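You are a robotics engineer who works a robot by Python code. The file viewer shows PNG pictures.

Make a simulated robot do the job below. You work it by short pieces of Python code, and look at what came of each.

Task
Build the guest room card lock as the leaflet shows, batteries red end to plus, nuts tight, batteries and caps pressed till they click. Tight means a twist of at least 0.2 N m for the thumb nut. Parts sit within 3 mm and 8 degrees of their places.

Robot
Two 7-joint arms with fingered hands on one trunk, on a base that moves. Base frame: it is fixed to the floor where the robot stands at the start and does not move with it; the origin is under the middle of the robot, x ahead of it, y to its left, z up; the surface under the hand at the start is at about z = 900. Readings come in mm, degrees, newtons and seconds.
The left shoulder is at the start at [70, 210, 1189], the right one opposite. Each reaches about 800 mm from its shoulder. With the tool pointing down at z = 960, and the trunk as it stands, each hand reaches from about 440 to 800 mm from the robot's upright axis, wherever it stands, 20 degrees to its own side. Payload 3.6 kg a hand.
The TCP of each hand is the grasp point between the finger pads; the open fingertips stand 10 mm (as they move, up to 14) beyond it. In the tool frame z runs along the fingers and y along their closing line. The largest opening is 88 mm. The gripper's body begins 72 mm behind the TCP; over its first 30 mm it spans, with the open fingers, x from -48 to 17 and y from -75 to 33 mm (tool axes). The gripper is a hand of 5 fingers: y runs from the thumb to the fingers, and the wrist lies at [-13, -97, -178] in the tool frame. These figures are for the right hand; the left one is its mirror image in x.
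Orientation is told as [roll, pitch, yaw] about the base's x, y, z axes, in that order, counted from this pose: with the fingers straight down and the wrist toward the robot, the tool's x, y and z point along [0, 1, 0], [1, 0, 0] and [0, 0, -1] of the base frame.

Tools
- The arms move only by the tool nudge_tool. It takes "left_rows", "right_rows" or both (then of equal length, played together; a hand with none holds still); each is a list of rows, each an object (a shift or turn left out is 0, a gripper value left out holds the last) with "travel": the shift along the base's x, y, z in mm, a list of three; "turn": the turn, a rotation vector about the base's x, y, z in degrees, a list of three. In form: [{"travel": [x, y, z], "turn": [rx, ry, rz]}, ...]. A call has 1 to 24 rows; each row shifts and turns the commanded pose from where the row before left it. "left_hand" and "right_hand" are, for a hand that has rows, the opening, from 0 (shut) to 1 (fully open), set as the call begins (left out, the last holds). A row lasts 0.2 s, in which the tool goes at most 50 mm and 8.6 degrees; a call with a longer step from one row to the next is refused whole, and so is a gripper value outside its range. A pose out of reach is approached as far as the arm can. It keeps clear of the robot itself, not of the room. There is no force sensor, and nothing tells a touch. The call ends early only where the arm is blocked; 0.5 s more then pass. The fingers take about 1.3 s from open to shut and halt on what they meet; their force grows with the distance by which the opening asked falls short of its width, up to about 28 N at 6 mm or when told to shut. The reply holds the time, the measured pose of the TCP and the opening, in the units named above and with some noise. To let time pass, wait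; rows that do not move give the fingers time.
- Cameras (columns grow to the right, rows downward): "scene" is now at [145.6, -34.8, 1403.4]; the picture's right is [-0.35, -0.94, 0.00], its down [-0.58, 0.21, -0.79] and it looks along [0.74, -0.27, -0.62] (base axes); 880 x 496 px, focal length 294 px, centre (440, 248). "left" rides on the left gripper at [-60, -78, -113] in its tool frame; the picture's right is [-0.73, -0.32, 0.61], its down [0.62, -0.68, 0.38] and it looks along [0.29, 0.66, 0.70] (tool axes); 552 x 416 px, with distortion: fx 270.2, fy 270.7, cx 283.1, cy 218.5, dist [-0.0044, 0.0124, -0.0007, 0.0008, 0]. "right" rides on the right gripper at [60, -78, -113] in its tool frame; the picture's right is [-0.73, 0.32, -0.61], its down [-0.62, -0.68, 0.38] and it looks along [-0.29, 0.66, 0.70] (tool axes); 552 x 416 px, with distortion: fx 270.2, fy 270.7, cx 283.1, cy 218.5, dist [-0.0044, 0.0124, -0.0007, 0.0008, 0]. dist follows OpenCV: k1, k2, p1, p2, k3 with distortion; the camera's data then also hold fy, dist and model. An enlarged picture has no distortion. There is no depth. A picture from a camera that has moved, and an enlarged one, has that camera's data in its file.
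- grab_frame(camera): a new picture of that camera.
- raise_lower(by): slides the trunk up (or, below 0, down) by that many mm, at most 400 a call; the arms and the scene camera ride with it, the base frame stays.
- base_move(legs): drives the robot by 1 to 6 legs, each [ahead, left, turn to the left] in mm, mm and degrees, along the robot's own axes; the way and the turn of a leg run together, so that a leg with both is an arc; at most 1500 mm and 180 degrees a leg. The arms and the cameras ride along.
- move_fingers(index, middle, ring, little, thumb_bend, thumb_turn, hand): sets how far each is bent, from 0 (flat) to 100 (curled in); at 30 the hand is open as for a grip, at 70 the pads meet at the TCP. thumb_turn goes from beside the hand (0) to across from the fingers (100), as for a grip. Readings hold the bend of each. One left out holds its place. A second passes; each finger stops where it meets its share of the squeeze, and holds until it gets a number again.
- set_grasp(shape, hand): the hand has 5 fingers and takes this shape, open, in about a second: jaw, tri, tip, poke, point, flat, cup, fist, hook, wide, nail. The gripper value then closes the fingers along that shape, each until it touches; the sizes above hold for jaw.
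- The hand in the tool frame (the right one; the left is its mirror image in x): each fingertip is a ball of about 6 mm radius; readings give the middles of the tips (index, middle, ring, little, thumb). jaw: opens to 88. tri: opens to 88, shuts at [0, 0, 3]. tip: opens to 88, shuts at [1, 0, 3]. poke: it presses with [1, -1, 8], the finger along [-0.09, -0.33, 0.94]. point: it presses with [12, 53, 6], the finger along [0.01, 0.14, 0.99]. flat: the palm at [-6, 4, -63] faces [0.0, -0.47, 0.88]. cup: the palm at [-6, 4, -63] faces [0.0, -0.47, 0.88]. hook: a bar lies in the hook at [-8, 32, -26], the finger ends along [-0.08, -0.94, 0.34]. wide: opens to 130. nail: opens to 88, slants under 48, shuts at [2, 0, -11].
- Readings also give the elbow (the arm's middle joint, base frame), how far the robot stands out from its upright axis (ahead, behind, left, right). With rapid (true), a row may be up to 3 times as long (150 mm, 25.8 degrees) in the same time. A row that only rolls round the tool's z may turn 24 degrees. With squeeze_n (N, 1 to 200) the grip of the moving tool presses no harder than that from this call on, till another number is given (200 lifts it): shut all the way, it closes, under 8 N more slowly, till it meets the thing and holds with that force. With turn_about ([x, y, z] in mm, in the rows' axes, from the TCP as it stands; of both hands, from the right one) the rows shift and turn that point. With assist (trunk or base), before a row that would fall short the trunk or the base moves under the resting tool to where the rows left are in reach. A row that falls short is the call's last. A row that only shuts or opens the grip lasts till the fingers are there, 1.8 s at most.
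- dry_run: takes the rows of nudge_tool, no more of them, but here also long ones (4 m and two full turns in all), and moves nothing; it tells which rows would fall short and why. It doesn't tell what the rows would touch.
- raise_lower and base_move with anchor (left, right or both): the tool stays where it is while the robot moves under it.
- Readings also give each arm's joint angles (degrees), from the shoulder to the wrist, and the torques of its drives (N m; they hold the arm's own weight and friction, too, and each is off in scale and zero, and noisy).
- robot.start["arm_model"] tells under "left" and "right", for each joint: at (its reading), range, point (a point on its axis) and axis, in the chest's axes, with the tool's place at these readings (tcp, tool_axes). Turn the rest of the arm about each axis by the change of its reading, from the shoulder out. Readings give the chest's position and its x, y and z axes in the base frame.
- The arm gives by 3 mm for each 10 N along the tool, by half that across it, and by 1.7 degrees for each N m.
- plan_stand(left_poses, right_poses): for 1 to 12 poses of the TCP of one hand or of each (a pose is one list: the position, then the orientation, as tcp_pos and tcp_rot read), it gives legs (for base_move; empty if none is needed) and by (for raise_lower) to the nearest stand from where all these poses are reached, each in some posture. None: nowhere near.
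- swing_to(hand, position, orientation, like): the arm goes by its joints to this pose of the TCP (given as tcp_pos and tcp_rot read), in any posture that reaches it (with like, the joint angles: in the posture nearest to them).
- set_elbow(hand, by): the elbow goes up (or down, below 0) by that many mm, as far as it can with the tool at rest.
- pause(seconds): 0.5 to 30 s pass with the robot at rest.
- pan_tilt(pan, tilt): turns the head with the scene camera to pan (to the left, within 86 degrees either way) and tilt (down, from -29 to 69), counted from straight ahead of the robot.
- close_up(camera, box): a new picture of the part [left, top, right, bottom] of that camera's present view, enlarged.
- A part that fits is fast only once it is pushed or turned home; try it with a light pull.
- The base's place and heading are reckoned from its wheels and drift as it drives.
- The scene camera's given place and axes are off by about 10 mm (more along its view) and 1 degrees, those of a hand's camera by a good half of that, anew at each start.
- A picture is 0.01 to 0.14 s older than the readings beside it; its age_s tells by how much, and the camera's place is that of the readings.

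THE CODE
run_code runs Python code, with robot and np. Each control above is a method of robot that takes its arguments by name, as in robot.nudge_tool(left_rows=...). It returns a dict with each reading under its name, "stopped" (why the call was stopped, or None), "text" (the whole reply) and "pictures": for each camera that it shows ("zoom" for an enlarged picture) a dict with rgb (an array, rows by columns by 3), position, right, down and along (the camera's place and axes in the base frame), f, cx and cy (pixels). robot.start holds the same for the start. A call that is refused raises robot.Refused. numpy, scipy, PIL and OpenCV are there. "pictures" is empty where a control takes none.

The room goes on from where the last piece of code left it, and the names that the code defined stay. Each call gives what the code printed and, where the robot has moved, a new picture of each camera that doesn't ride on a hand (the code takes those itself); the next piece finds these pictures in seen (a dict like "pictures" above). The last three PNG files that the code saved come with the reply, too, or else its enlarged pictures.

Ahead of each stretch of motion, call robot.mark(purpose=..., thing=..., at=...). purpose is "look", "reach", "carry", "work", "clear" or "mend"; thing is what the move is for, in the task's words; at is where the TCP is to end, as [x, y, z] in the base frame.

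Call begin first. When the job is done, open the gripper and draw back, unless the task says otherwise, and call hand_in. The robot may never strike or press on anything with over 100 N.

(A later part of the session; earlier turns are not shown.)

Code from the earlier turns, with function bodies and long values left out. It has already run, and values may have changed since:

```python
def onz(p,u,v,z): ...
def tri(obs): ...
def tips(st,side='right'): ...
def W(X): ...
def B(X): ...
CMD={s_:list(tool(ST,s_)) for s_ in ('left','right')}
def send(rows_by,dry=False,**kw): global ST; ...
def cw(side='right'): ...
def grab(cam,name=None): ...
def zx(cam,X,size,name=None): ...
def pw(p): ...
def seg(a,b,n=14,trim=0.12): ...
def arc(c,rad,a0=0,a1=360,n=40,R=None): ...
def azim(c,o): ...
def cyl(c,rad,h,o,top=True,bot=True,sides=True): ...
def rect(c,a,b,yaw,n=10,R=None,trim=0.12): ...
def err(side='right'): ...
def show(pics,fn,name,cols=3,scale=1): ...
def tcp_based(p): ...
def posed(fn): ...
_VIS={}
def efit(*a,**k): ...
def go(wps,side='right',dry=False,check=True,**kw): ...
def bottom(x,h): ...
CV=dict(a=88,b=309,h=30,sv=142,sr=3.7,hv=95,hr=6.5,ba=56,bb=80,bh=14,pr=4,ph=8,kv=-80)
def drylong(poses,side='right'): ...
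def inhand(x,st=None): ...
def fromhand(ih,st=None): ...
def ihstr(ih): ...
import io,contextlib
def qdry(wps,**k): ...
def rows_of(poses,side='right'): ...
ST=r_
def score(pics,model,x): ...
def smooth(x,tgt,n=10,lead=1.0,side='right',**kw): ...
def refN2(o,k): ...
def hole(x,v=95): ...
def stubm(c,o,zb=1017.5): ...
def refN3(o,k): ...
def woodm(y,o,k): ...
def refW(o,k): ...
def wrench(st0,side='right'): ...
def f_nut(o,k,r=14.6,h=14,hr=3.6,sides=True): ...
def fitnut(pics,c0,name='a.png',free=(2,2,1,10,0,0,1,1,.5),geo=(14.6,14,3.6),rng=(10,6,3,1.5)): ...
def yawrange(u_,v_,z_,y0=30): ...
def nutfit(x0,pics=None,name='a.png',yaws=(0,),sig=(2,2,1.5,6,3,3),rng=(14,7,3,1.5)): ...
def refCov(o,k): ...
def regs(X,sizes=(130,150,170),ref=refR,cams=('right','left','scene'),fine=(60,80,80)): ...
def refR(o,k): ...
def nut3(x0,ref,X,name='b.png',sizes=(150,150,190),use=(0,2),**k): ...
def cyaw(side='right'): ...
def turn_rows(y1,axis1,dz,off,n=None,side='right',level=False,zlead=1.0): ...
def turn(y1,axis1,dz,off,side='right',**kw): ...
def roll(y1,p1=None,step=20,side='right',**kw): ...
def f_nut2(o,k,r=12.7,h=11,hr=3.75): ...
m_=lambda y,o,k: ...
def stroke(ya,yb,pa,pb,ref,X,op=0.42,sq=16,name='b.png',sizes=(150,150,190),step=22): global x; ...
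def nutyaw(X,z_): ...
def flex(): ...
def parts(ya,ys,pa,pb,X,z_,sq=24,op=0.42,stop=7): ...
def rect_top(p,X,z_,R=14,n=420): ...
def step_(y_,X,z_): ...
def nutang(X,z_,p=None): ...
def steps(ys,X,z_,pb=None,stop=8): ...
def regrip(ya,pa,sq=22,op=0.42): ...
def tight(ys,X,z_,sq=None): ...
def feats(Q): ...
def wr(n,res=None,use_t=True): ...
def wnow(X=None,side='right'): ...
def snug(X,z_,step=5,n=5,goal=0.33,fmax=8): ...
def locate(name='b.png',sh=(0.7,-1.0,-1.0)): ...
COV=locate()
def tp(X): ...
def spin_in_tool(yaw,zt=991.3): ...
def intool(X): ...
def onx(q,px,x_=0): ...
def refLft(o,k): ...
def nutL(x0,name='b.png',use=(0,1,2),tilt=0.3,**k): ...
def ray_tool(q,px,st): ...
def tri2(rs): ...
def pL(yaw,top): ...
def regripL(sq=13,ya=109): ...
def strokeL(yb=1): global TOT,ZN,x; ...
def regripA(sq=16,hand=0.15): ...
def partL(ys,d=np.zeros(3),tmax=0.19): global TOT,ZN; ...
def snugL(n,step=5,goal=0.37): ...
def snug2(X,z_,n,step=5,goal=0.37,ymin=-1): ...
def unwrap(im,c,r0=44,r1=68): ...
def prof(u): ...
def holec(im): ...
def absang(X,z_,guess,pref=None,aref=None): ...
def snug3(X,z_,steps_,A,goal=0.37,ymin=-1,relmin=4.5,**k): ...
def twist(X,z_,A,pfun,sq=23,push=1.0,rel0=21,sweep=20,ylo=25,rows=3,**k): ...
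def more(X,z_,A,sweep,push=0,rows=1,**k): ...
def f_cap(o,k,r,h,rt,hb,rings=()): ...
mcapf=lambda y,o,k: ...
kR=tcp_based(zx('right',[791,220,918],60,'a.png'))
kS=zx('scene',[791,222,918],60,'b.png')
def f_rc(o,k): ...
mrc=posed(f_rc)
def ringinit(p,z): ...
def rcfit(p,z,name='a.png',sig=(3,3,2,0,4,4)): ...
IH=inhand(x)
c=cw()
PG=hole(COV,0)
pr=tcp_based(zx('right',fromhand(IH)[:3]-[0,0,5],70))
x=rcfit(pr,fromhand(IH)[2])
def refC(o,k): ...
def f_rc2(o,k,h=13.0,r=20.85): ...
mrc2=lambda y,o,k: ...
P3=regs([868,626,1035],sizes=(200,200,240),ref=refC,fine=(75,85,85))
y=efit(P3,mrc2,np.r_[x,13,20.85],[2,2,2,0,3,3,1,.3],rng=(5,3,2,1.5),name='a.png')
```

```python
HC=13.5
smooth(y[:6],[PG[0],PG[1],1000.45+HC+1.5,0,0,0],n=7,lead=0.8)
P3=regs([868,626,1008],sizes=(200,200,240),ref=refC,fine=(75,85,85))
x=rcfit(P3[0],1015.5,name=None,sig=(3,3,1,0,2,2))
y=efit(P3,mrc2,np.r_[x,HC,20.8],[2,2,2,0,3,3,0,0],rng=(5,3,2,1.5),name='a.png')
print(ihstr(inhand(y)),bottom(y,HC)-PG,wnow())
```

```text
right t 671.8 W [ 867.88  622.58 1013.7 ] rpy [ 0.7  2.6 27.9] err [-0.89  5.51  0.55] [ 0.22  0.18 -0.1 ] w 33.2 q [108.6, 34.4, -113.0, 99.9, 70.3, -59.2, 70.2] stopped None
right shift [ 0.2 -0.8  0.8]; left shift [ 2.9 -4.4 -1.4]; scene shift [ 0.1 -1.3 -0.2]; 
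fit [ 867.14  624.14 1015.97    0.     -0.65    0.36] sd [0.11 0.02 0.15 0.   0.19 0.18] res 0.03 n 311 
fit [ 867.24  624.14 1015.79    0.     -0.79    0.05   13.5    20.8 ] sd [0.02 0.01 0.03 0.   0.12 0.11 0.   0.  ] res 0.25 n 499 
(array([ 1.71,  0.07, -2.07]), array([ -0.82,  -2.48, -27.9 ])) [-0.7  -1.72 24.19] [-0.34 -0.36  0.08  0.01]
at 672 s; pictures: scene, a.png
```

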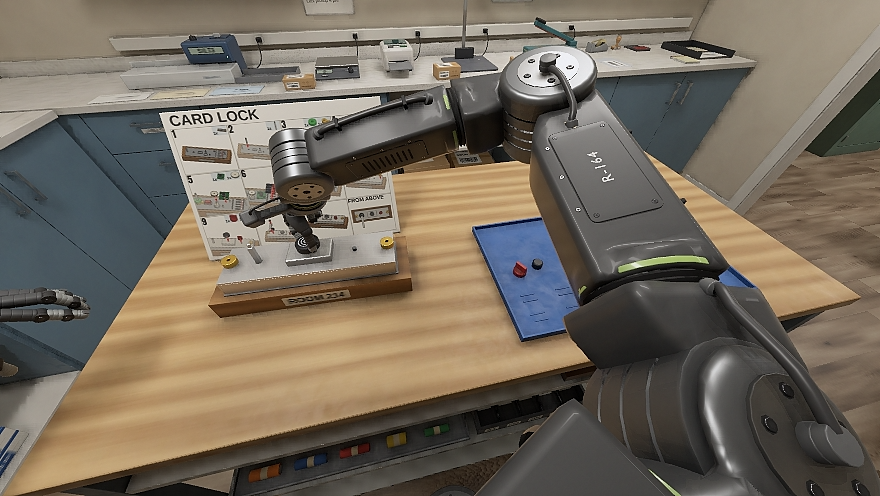

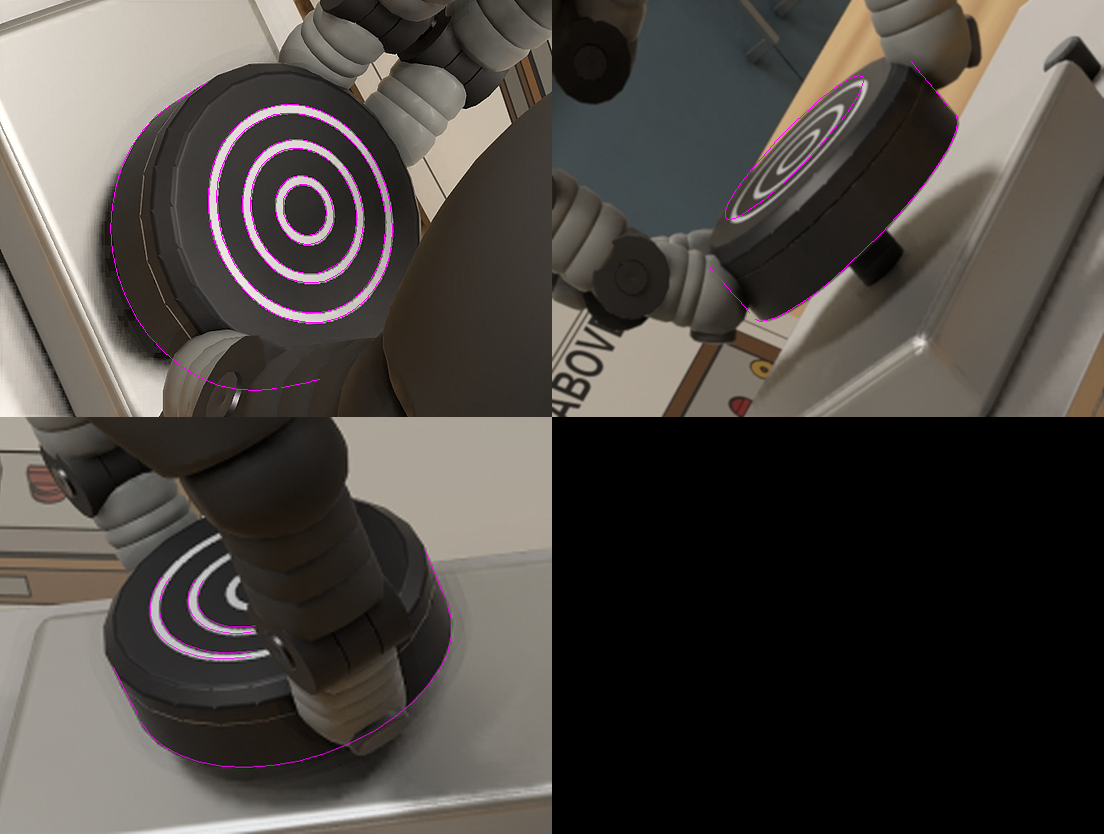

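```python
def rcmeas(zg,name='a.png'):
    with contextlib.redirect_stdout(io.StringIO()):
        P3=regs([868,626,1005],sizes=(200,200,240),ref=refC,fine=(75,85,85))
        x=rcfit(P3[0],zg,name=None,sig=(3,3,2,0,3,3))
    y=efit(P3,mrc2,np.r_[x,HC,20.8],[2,2,2,0,3,3,0,0],rng=(5,3,2,1.5),name=name)
    print(ihstr(inhand(y)),'bottom',(bottom(y,HC)-PG-[0,0,16.05]).round(2),'F',wnow()); return y
c=cw(); go([(c[0]+0.7,c[1]+1.7,c[2]-1.0)],n=2)
y=rcmeas(1014.8)
```

```text
right t 672.6 W [ 868.11  625.58 1012.1 ] rpy [ 0.7  2.7 27.9] err [-1.36  6.82 -0.05] [ 0.17  0.26 -0.1 ] w 33.3 q [108.3, 33.9, -112.9, 99.3, 70.3, -59.1, 70.2] stopped None
fit [ 868.09  626.32 1014.56    0.     -0.8     0.06   13.5    20.8 ] sd [0.02 0.01 0.03 0.   0.12 0.11 0.   0.  ] res 0.25 n 502 
(array([ 0.7 ,  0.22, -2.47]), array([ -0.8 ,  -2.57, -27.9 ])) bottom [0.15 0.45 6.92] F [-0.6  -0.51  0.05 -0.03]
at 673 s; pictures: scene, a.png
```

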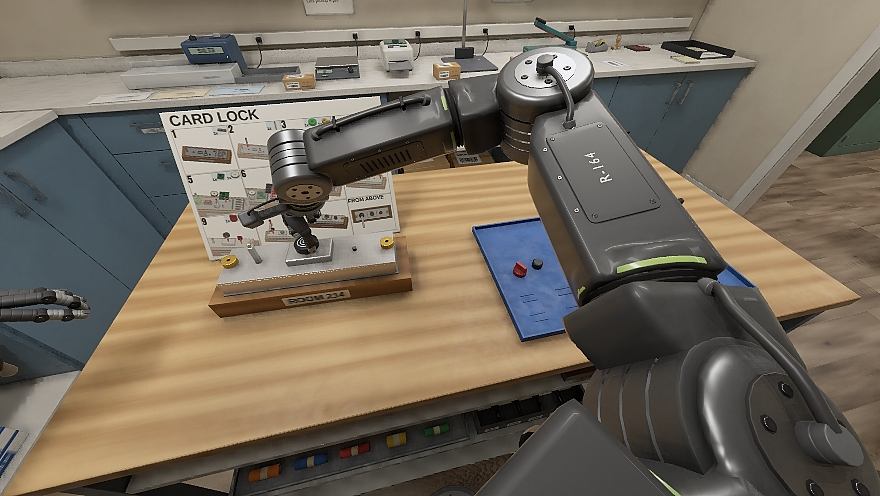

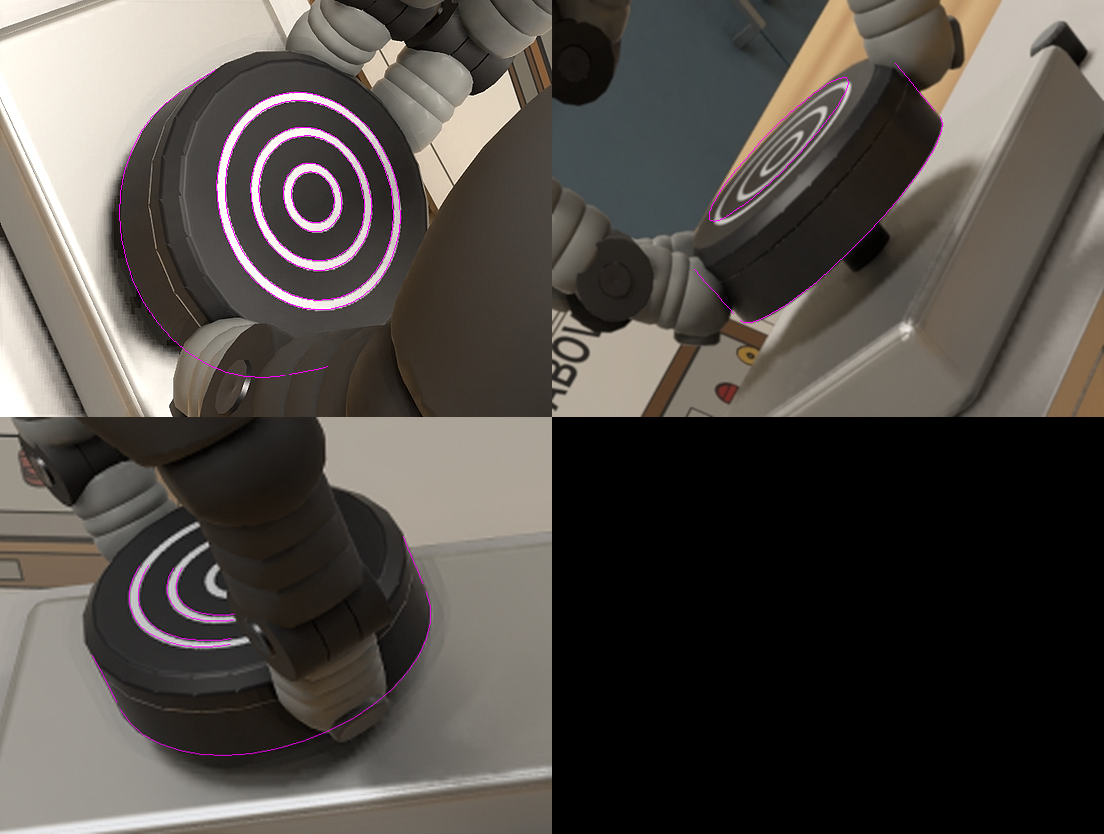

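```python
c=cw(); go([(c[0]-0.1,c[1]-0.3,c[2]-4.5)],n=3)
y=rcmeas(1011); print(ST['right_fingertips'])
```

```text
right t 673.8 W [ 867.94  623.75 1007.7 ] rpy [ 0.7  2.7 27.9] err [-1.43  5.28  0.05] [ 0.17  0.26 -0.1 ] w 33.3 q [107.9, 34.1, -113.1, 99.7, 69.5, -58.9, 70.8] stopped None
fit [ 867.62  625.02 1010.43    0.      2.21    0.27   13.5    20.8 ] sd [0.03 0.01 0.03 0.   0.14 0.12 0.   0.  ] res 0.26 n 483 
(array([ 1.31,  0.19, -2.72]), array([  2.21,  -3.09, -27.83])) bottom [-0.37 -0.14  2.79] F [-0.03 -1.09  1.06  0.06]
[[7.6, 23.6, 4.1], [-7.0, 22.9, 2.4], [-22.0, -4.6, -55.8], [-31.1, -5.0, -58.8], [1.5, -24.2, 1.7]]
at 674 s; pictures: scene, a.png
```

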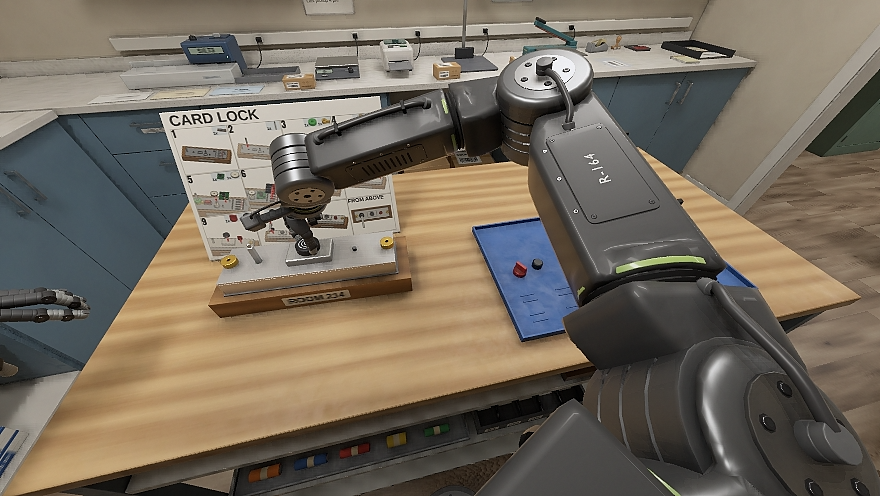

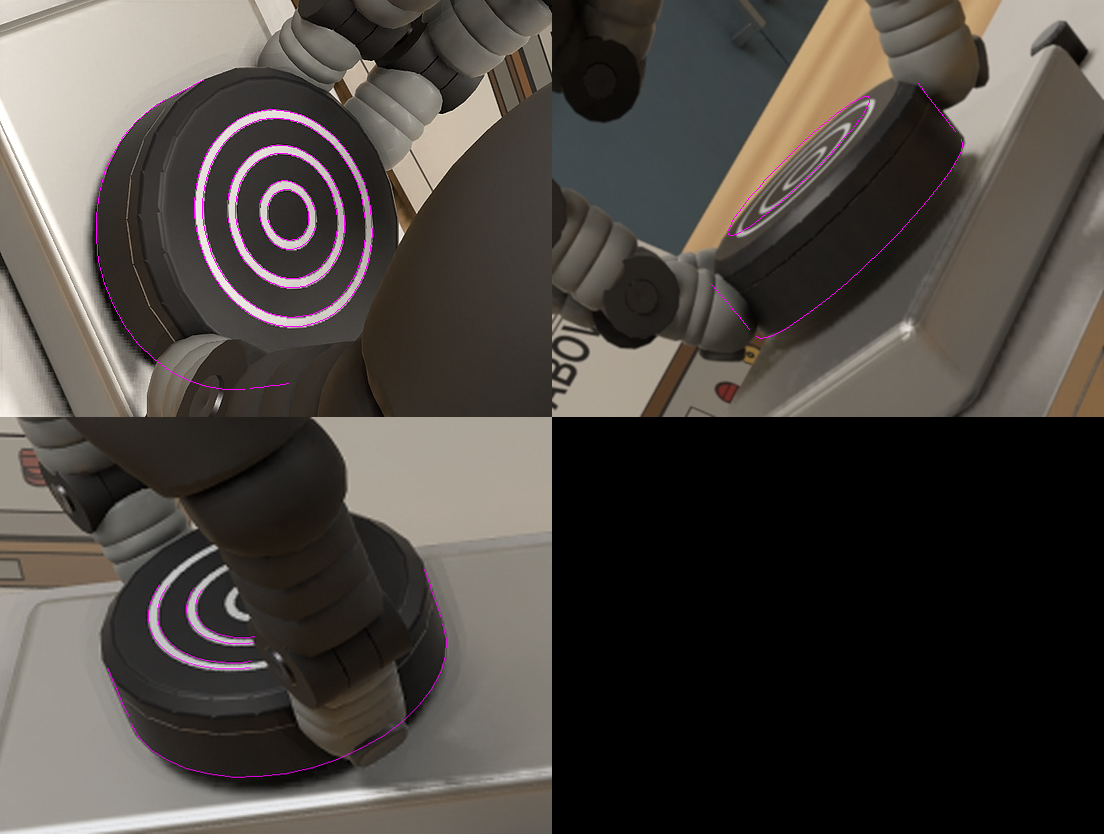

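```python
c=cw(); robot.mark(purpose='work',thing='reader cap',at=B(c-[0,0,7]).tolist())
go([(c[0]+0.2,c[1],c[2]-4.5)],n=3)
y=rcmeas(1008.5); print(ST['right_fingertips'])
```

```text
right t 675.0 W [ 868.37  623.04 1003.8 ] rpy [ 0.7  2.7 27.9] err [-1.2   4.58  0.65] [ 0.17  0.26 -0.1 ] w 33.2 q [107.4, 34.0, -113.2, 99.4, 69.1, -58.7, 70.8] stopped None
fit [ 867.91  625.42 1007.56    0.      0.12   -0.39   13.5    20.8 ] sd [0.02 0.01 0.03 0.   0.13 0.12 0.   0.  ] res 0.26 n 503 
(array([ 2.36,  0.53, -3.76]), array([ -0.01,  -3.23, -27.88])) bottom [ 0.07 -0.23 -0.09] F [-0.   -0.84  3.44  0.03]
[[7.6, 23.6, 4.1], [-7.0, 22.9, 2.4], [-22.0, -4.6, -55.8], [-31.1, -5.0, -58.8], [1.5, -24.2, 1.7]]
at 675 s; pictures: scene, a.png
```

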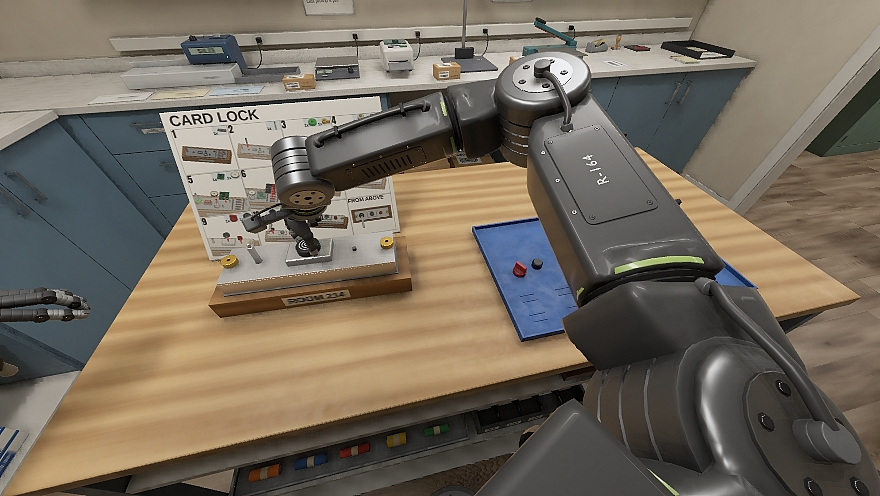

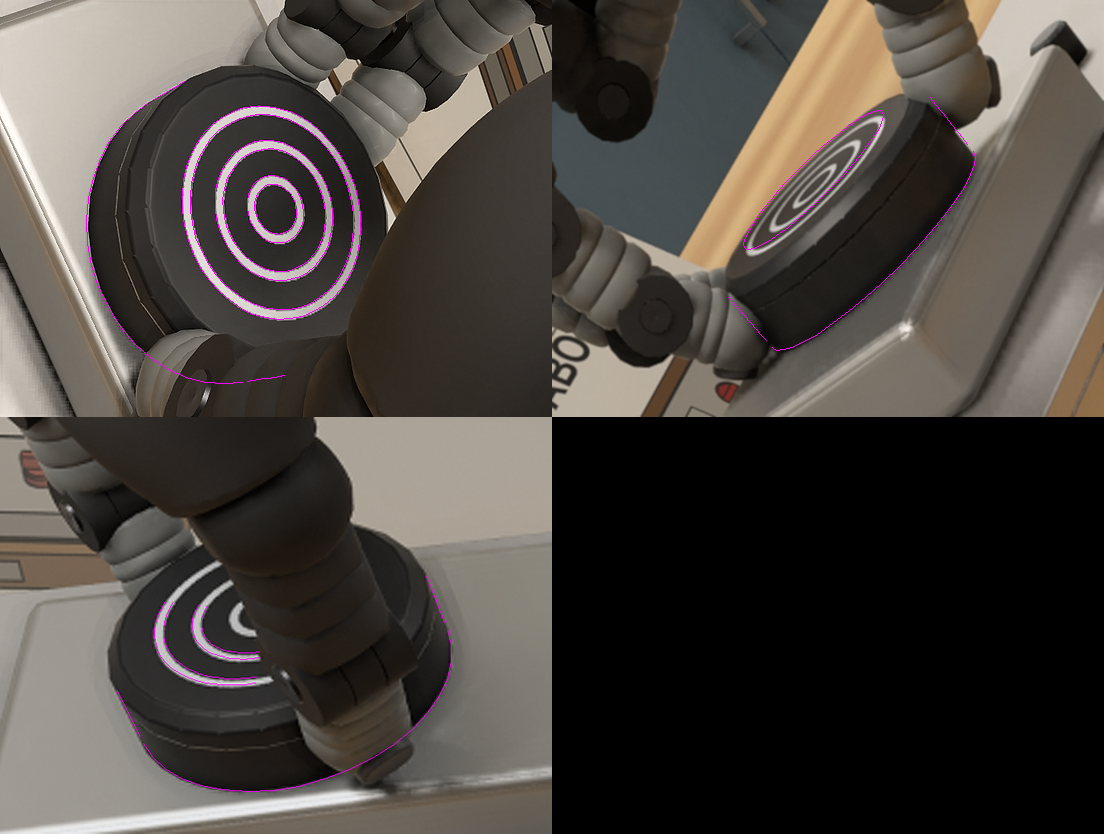

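```python
c=cw(); go([(c[0],c[1],c[2]-4.0)],n=2)
y=rcmeas(1007.6); print(ST['right_fingertips'])
```

```text
right t 675.6 W [ 868.24  623.11 1003.3 ] rpy [ 0.7  2.6 28. ] err [-1.33  4.65  4.15] [ 0.22  0.18 -0.  ] w 33.3 q [107.2, 34.0, -113.2, 99.3, 68.7, -58.5, 70.9] stopped None
fit [ 867.94  625.38 1007.55    0.      0.11   -0.19   13.5    20.8 ] sd [0.02 0.01 0.03 0.   0.13 0.11 0.   0.  ] res 0.25 n 485 
(array([ 2.2 ,  0.61, -4.25]), array([  0.01,  -2.93, -27.98])) bottom [ 0.06 -0.28 -0.1 ] F [-1.05 -1.8  12.45 -0.02]
[[7.9, 23.2, 3.7], [-7.0, 22.9, 2.4], [-22.0, -4.6, -55.8], [-31.1, -5.0, -58.8], [1.5, -24.2, 1.7]]
at 676 s; pictures: scene, a.png
```

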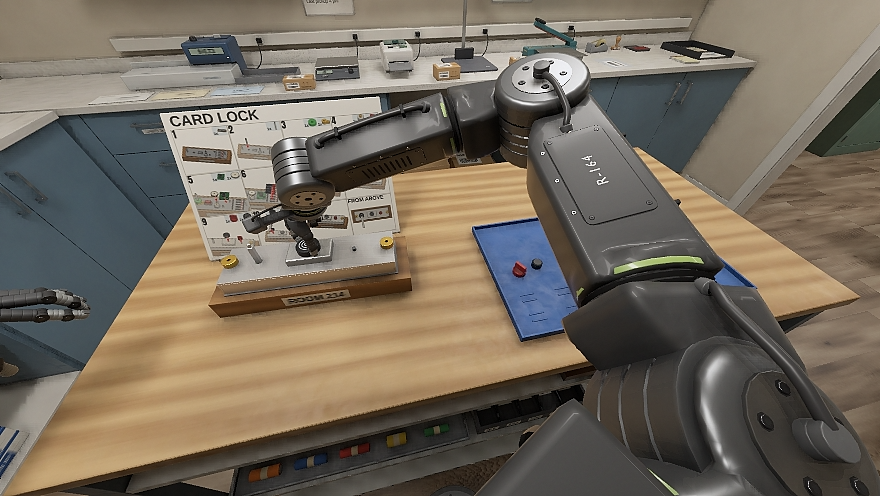

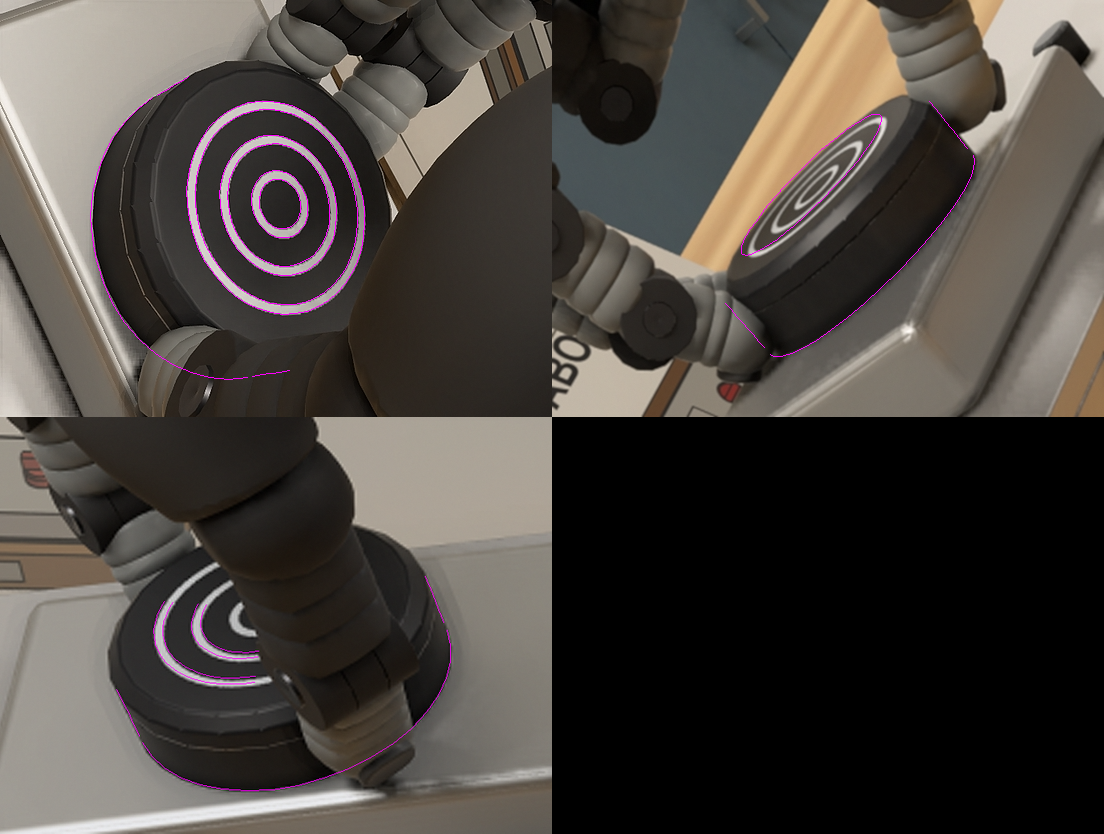

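```python
c=cw(); go([(c[0],c[1],c[2]+6.3)],n=3)
y=rcmeas(1008); print(ST['right_fingertips'])
```

```text
right t 676.6 W [ 868.65  622.81 1004.2 ] rpy [ 0.6  2.9 28. ] err [-0.92  4.35 -1.25] [-0.01  0.39  0.  ] w 33.2 q [108.2, 33.8, -114.3, 99.4, 69.6, -58.0, 70.9] stopped None
fit [ 867.96  625.47 1007.5     0.      0.01   -0.41   13.5    20.8 ] sd [0.02 0.01 0.03 0.   0.12 0.12 0.   0.  ] res 0.26 n 502 
(array([ 2.7 ,  0.47, -3.3 ]), array([  0.03,  -3.39, -27.98])) bottom [ 0.13 -0.21 -0.15] F [-1.5   0.28 -0.82  0.06]
[[7.7, 24.0, 3.7], [-7.0, 22.9, 2.4], [-22.0, -4.6, -55.8], [-31.1, -5.0, -58.8], [1.5, -24.2, 1.7]]
at 677 s; pictures: scene, a.png
```

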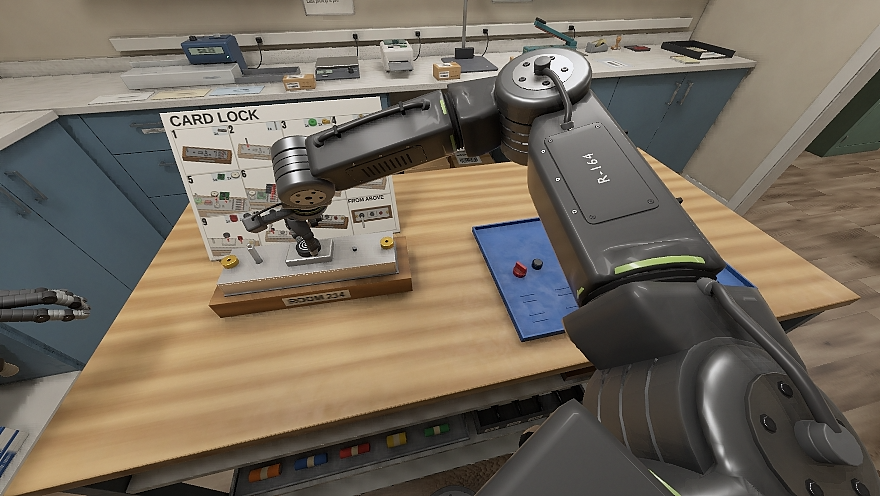

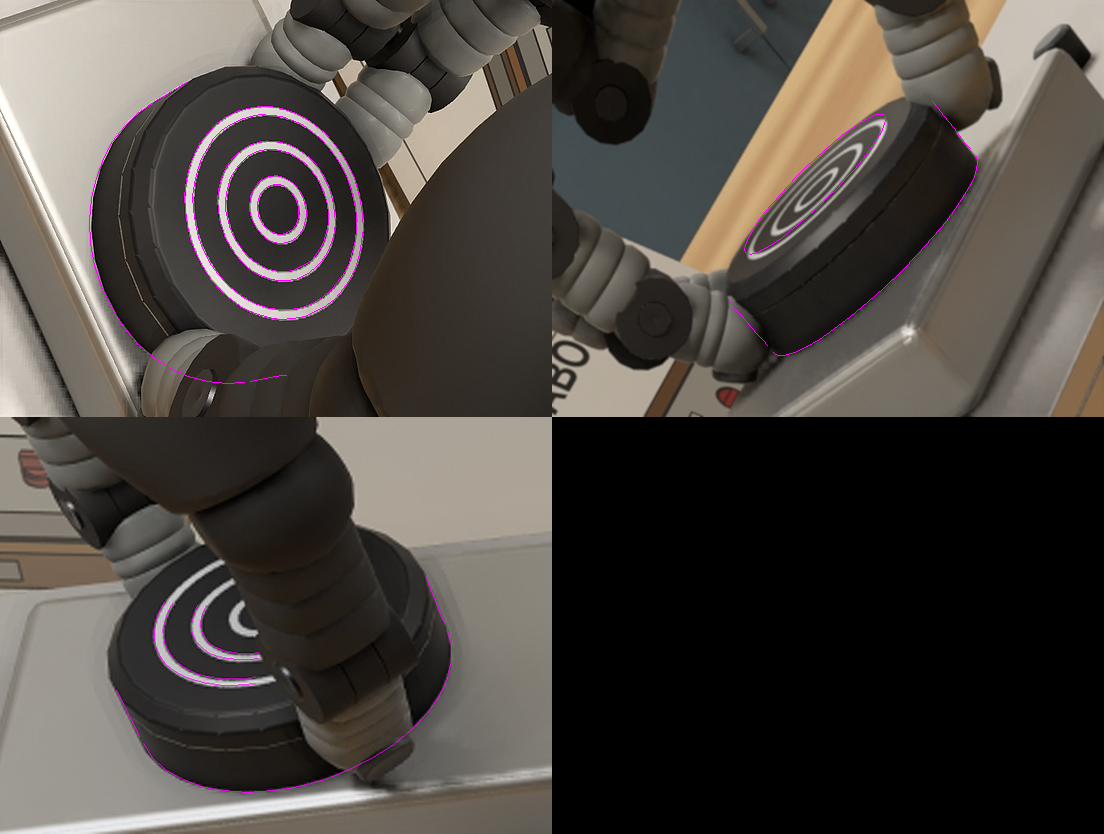

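```python
c=cw(); go([(c[0],c[1],c[2]+1.5)],n=1)
y=rcmeas(1008); print(ST['right_fingertips'])
```

```text
right t 677.0 W [ 867.66  623.98 1005.7 ] rpy [ 0.6  2.9 28. ] err [-1.91  5.51 -1.25] [-0.01  0.39  0.  ] w 32.9 q [108.3, 33.8, -114.3, 99.4, 69.8, -58.0, 70.9] stopped None
fit [ 867.95  625.48 1007.48    0.      0.17   -0.37   13.5    20.8 ] sd [0.02 0.01 0.03 0.   0.13 0.11 0.   0.  ] res 0.25 n 502 
(array([ 1.21,  0.88, -1.82]), array([  0.19,  -3.39, -27.98])) bottom [ 0.11 -0.16 -0.17] F [-2.05  1.21 -6.   -0.01]
[[7.7, 24.0, 3.7], [-7.0, 22.9, 2.4], [-22.0, -4.6, -55.8], [-31.1, -5.0, -58.8], [1.5, -24.2, 1.7]]
at 677 s; pictures: scene, a.png
```

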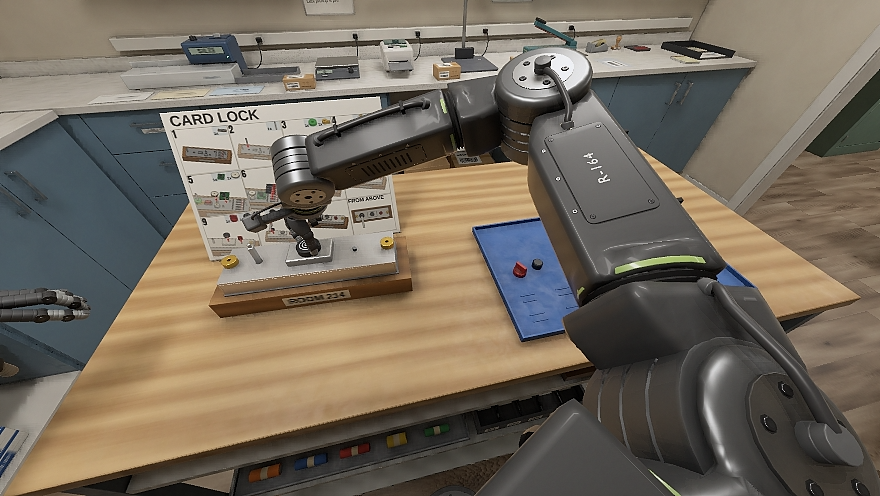

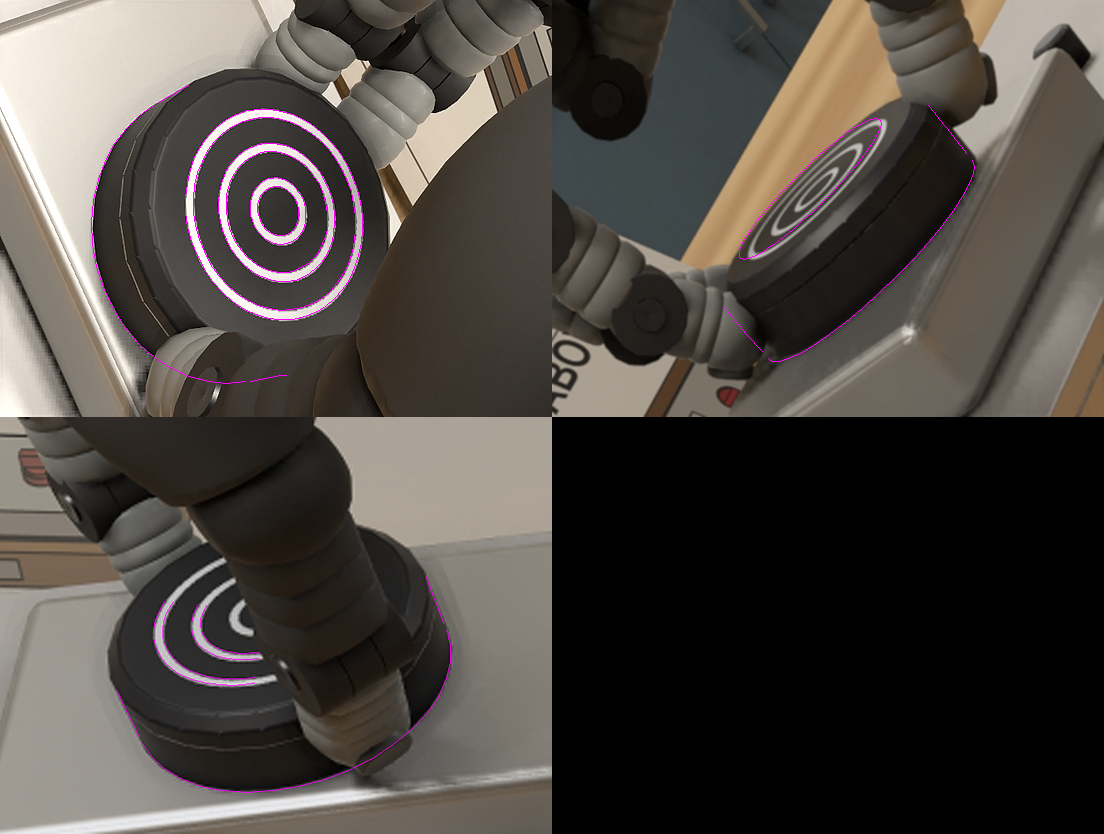

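```python
Xa,ra=tri([(kR,335,58),(kS,400,118)]); Xb,rb=tri([(kR,150,205),(kS,400,118)])
qk=pw(kR); qs=pw(kS)
for z in (928,931,934):
    print(z,[onz(qk,*p,z)[:2].round(1) for p in ((182,212),(360,70))],[onz(qs,*p,z)[:2].round(1) for p in ((395,122),(530,232))])
def f_kn(o,k,r,hb,hf,L,Wd):
    # origin: top of the fin, x along the fin
    a=azim(np.zeros(3),o); zt=-hf
    out=cyl([0,0,zt-1.7],r,hb-1.7,o,top=False)+[arc([0,0,zt-1.7],r,a-80,a+80,20)]
    out+=rect([0,0,-0.4],L-0.8,Wd-0.8,0,n=12,trim=.15)
    s_=1 if o[1]>0 else -1
    out.append(seg([-L/2,s_*Wd/2,zt],[L/2,s_*Wd/2,zt],12,.15))
    return out
mkn=lambda y,o,k:posed(lambda o,k:f_kn(o,k,*y[6:11]))(y[:6],o,k)
show([qk,qs],lambda o,k:mkn([791,221,930,25,0,0,16,11,13,29,8],o,k),'a.png')
```

```text
928 [array([781.6, 215.8]), array([803.1, 226. ])] [array([805.1, 224.2]), array([783.4, 215. ])]
931 [array([781. , 214.4]), array([801.9, 224.4])] [array([802.7, 225.8]), array([781.2, 216.7])]
934 [array([780.3, 213. ]), array([800.8, 222.7])] [array([800.3, 227.4]), array([778.9, 218.4])]
at 677 s; pictures: a.png
```

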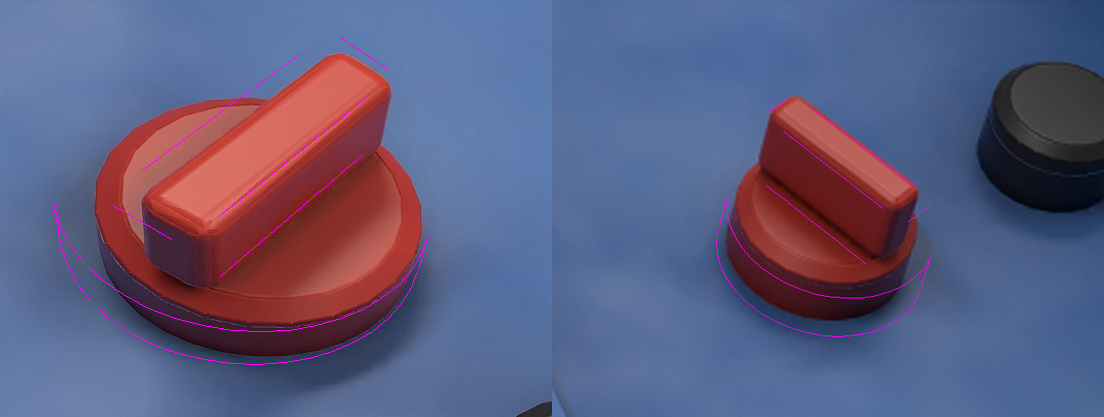

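```python
def f_kn(o,k,r,hb,hf,L,Wd):
    a=azim(np.zeros(3),o); zt=-hf; s_=1 if o[1]>0 else -1; e_=1 if o[0]>0 else -1
    out=cyl([0,0,zt-1.7],r,hb-1.7,o,top=False)+[arc([0,0,zt],r-2.0,s_*25,s_*155,20)]
    out.append(seg([-L/2,-s_*(Wd/2-.35),-.35],[L/2,-s_*(Wd/2-.35),-.35],14,.15))   # far top edge
    out.append(seg([-e_*(L/2-.35),-Wd/2,-.35],[-e_*(L/2-.35),Wd/2,-.35],6,.3))   # far end
    out.append(seg([-L/2,s_*Wd/2,zt],[L/2,s_*Wd/2,zt],12,.15))   # foot of the near face
    out.append(seg([-e_*(L/2-.35),s_*(Wd/2-.35),-2],[-e_*(L/2-.35),s_*(Wd/2-.35),zt+1],8,.05))
    out.append(seg([e_*(L/2-.35),-s_*(Wd/2-.35),-2],[e_*(L/2-.35),-s_*(Wd/2-.35),zt+1],8,.05))
    return out
mkn=lambda y,o,k:posed(lambda o,k:f_kn(o,k,*y[6:11]))(y[:6],o,k)
m0=lambda y,o,k:mkn([y[0],y[1],906.3+y[4]+y[5],y[2],0,0,y[3],y[4],y[5],y[6],y[7]],o,k)
qk2=dict(qk); qs2=dict(qs); qs2['position']=qs['position']+[0,-2.2,0]
yk=efit([qk2,qs2],m0,[791.5,219.3,24,14,11,13,26,7.5],[3,3,5,2,3,3,3,2],rng=(14,9,5,3,2),name='a.png',csig=0.7)
```

```text
fit [791.56 219.25  24.9   13.94  11.36  13.54  25.51   6.42] sd [0.98 0.51 0.2  0.03 0.08 0.09 0.07 0.08] res 0.24 n 219 [[0.3, -0.0, -0.7], [-0.4, 0.0, -0.2]]
at 677 s; pictures: a.png
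```

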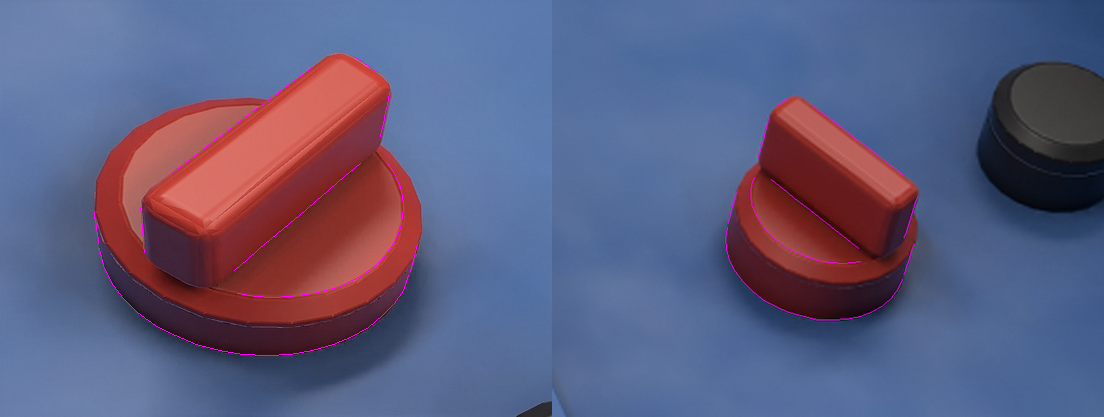

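```python
c=cw(); KP=hole(COV,-80.1); print(KP)
for y0 in (5,0,-10):
    print(y0,drylong([(c[0],c[1],1035,28),(850,430,1030,18),(792,215,955,y0),(792,215,917,y0),(792,215,950,y0),(845,420,1025,y0+40),(864,540,1025,y0+62),(864,540,985,y0+62),(864,540,1030,y0+62),(850,400,1030,40),(825,-24,950,20)]).split('\n')[0][:300])
```

```text
[863.58 545.7  978.1 ]
5 every row is in reach
0 every row is in reach
-10 every row is in reach
at 677 s; pictures: scene
```

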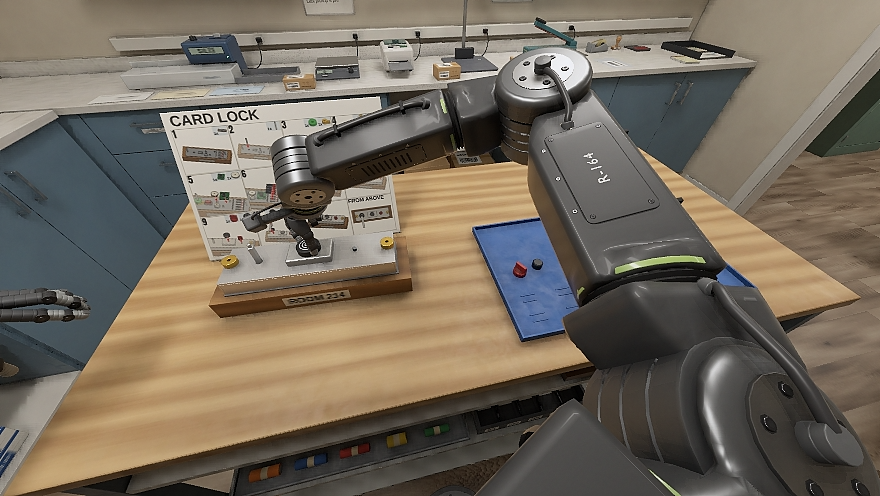

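```python
for y0 in (-20,-30,-40,-65):
    print(y0,drylong([(c[0],c[1],1035,28),(850,430,1030,y0*.4+10),(792,215,955,y0),(792,215,917,y0),(792,215,950,y0),(845,420,1025,y0+40),(864,540,1025,y0+62),(864,540,985,y0+62),(864,540,1030,y0+62),(850,400,1030,30),(825,-24,950,20),(850,400,1050,30),(872,720,1050,40),(872,720,980,40)]).split('\n')[0][:300])
```

```text
-20 right hand would fall short: row 3 (row 3: joint 3, 6 at its end (1 is at the shoulder); short by 102.0 mm and 10.0 degrees; another posture of the arm reaches the last pose; with assist the robot looks for a place from which the rows are in reach)
-30 right hand would fall short: row 3, 4, 5, 6 (row 3: joint 3, 6 at its end (1 is at the shoulder); short by 123.0 mm and 15.0 degrees; another posture of the arm reaches the last pose; with assist the robot looks for a place from which the rows are in reach)
-40 right hand would fall short: row 3, 4, 5, 6 (row 3: joint 3, 6 at its end (1 is at the shoulder); short by 139.0 mm and 21.0 degrees; another posture of the arm reaches the last pose; with assist the robot looks for a place from which the rows are in reach)
-65 right hand would fall short: row 3, 4, 5, 6 (row 3: joint 3, 6 at its end (1 is at the shoulder); short by 167.0 mm and 35.0 degrees; another posture of the arm reaches the last pose; with assist the robot looks for a place from which the rows are in reach)
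at 677 s; pictures: scene
```

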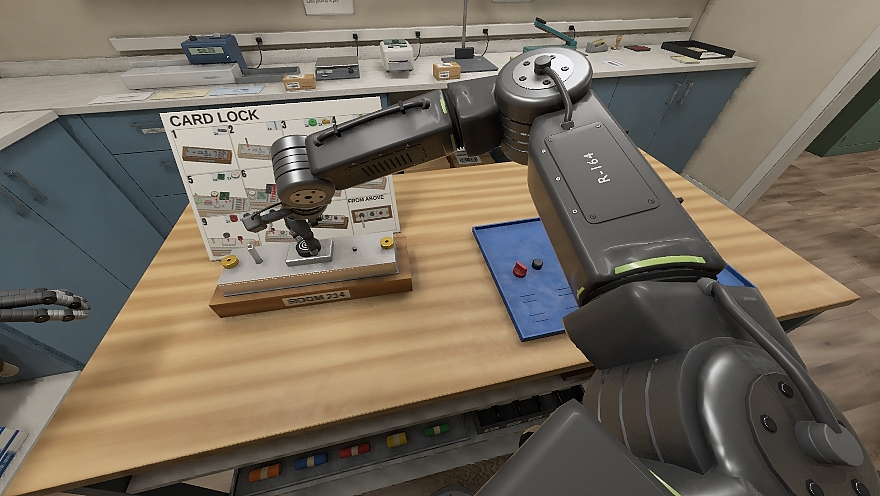

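```python
tail=lambda y0:[(792,215,917,y0),(792,215,950,y0),(820,300,1000,y0+40),(845,420,1025,y0+55),(864,540,1025,y0+62),(864,540,985,y0+62),(864,540,1030,y0+62),(850,400,1030,30),(825,-24,950,20),(850,400,1050,30),(872,720,1050,40),(872,720,980,40)]
for y0 in (25,0,-10,-20,-30):
    print(y0,drylong([(c[0],c[1],1035,28),(850,430,1030,25),(815,280,990,max(15,y0)),(792,215,955,y0)]+tail(y0)).split('\n')[0][:300])
```

```text
25 every row is in reach
0 every row is in reach
-10 every row is in reach
-20 every row is in reach
-30 every row is in reach
at 677 s; pictures: scene
```

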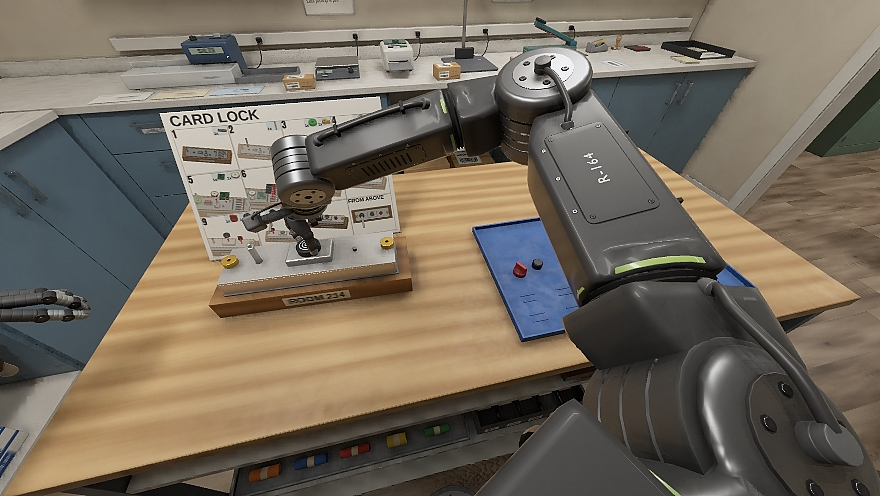

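```python
c=cw(); robot.mark(purpose='clear',thing='reader cap',at=B([c[0],c[1],1030]).tolist())
send({'right':rows_of([(c[0],c[1],c[2]-1,CMD['right'][1]),(c[0],c[1],c[2]-1,CMD['right'][1]),(c[0],c[1],c[2]+2,CMD['right'][1]),(c[0],c[1],c[2]+12,CMD['right'][1]),(c[0],c[1]-2,c[2]+26,28)])},right_hand=0.58)
KN=np.array([791.56,219.25,931.2,24.9,0,0]); KD=[13.94,11.36,13.54,25.5,6.42]
robot.mark(purpose='reach',thing='red knob',at=B([791.6,219.3,917]).tolist())
wp=[(850,430,1030,25),(815,280,990,15),(793,216,960,-22),(793,215,950,-25)]
print(qdry(wp))
go(wp,hand=0.48,sq=14)
grab('right','b.png')
mk6=lambda y,o,k:mkn(list(y[:6])+KD,o,k)
pr=tcp_based(zx('right',[791.6,219.3,920],65))
best=None
for du in (-2,0,2):
    for dv in (-2,0,2):
        y=efit([pr],mk6,KN+[du,dv,0,0,0,0],[4,4,0,3,0,0],rng=(12,6,3),quiet=True); s=score([pr],mk6,y)
        if best is None or s>best[0]: best=(s,y)
y=efit([pr],mk6,best[1],[4,4,0,3,0,0],rng=(3,1.5),name='a.png'); print(inhand(y)[0])
```

```text
(True, '16 rows: every row is in reach\n')
right t 684.0 W [790.43 221.78 950.8 ] rpy [  0.3   0.4 -24.7] err [-2.57  6.77  0.8 ] [0.44 0.24 0.3 ] w 41.8 q [93.1, 104.8, -106.1, 137.9, 42.6, -78.9, 89.3] stopped None
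fit [790.94 220.59 931.2   24.88   0.     0.  ] sd [0.03 0.02 0.   0.29 0.   0.  ] res 0.26 n 102 
[-0.97  1.1  19.59]
at 684 s; pictures: scene, b.png, a.png
```

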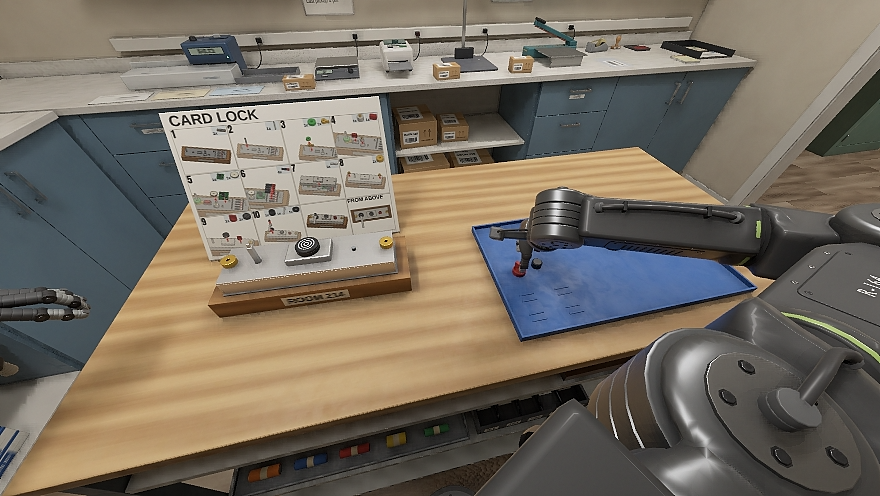

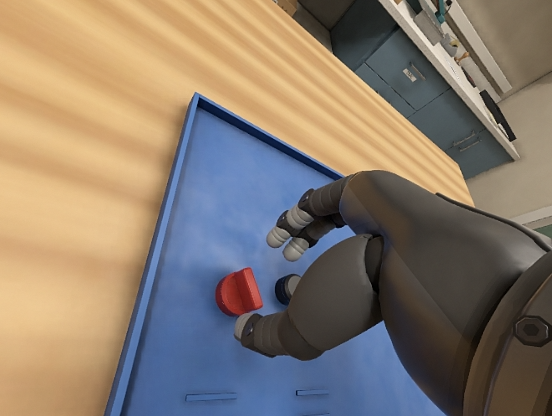

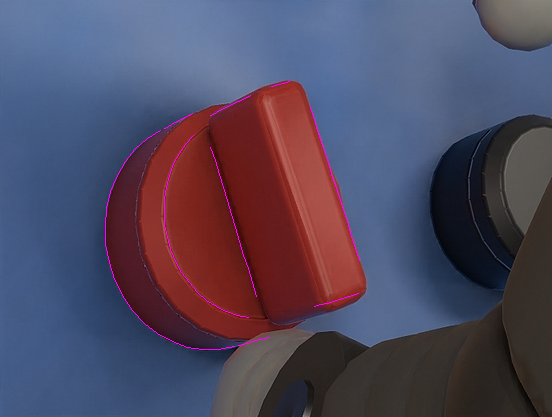

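```python
KN=y.copy(); e=err(); tg=np.array([KN[0],KN[1],916.6])-e+[0,0.5,0]
go([(tg[0],tg[1],932,-25),(tg[0],tg[1],tg[2],-25)],vmax=12)
pr=tcp_based(zx('right',[KN[0],KN[1],920],60))
y=efit([pr],mk6,KN,[4,4,0,3,0,0],rng=(12,6,3,1.5),name='a.png'); print(inhand(y)[0],W(tips(ST))[[0,1,4]],wnow())
```

```text
right t 685.4 W [793.22 220.54 916.7 ] rpy [  0.3   0.4 -24.7] err [-0.29  6.22  0.9 ] [0.44 0.24 0.3 ] w 41.8 q [89.4, 102.8, -110.7, 135.5, 36.5, -74.1, 94.2] stopped None
fit [792.21 220.62 931.2   24.51   0.     0.  ] sd [0.03 0.03 0.   0.38 0.   0.  ] res 0.37 n 100 
[ -0.27  -1.05 -14.49] [[820.66 215.64 913.75]
 [814.82 202.7  913.67]
 [768.24 231.6  914.29]] [-1.59 -0.13  2.4   0.01]
at 685 s; pictures: scene, a.png
```

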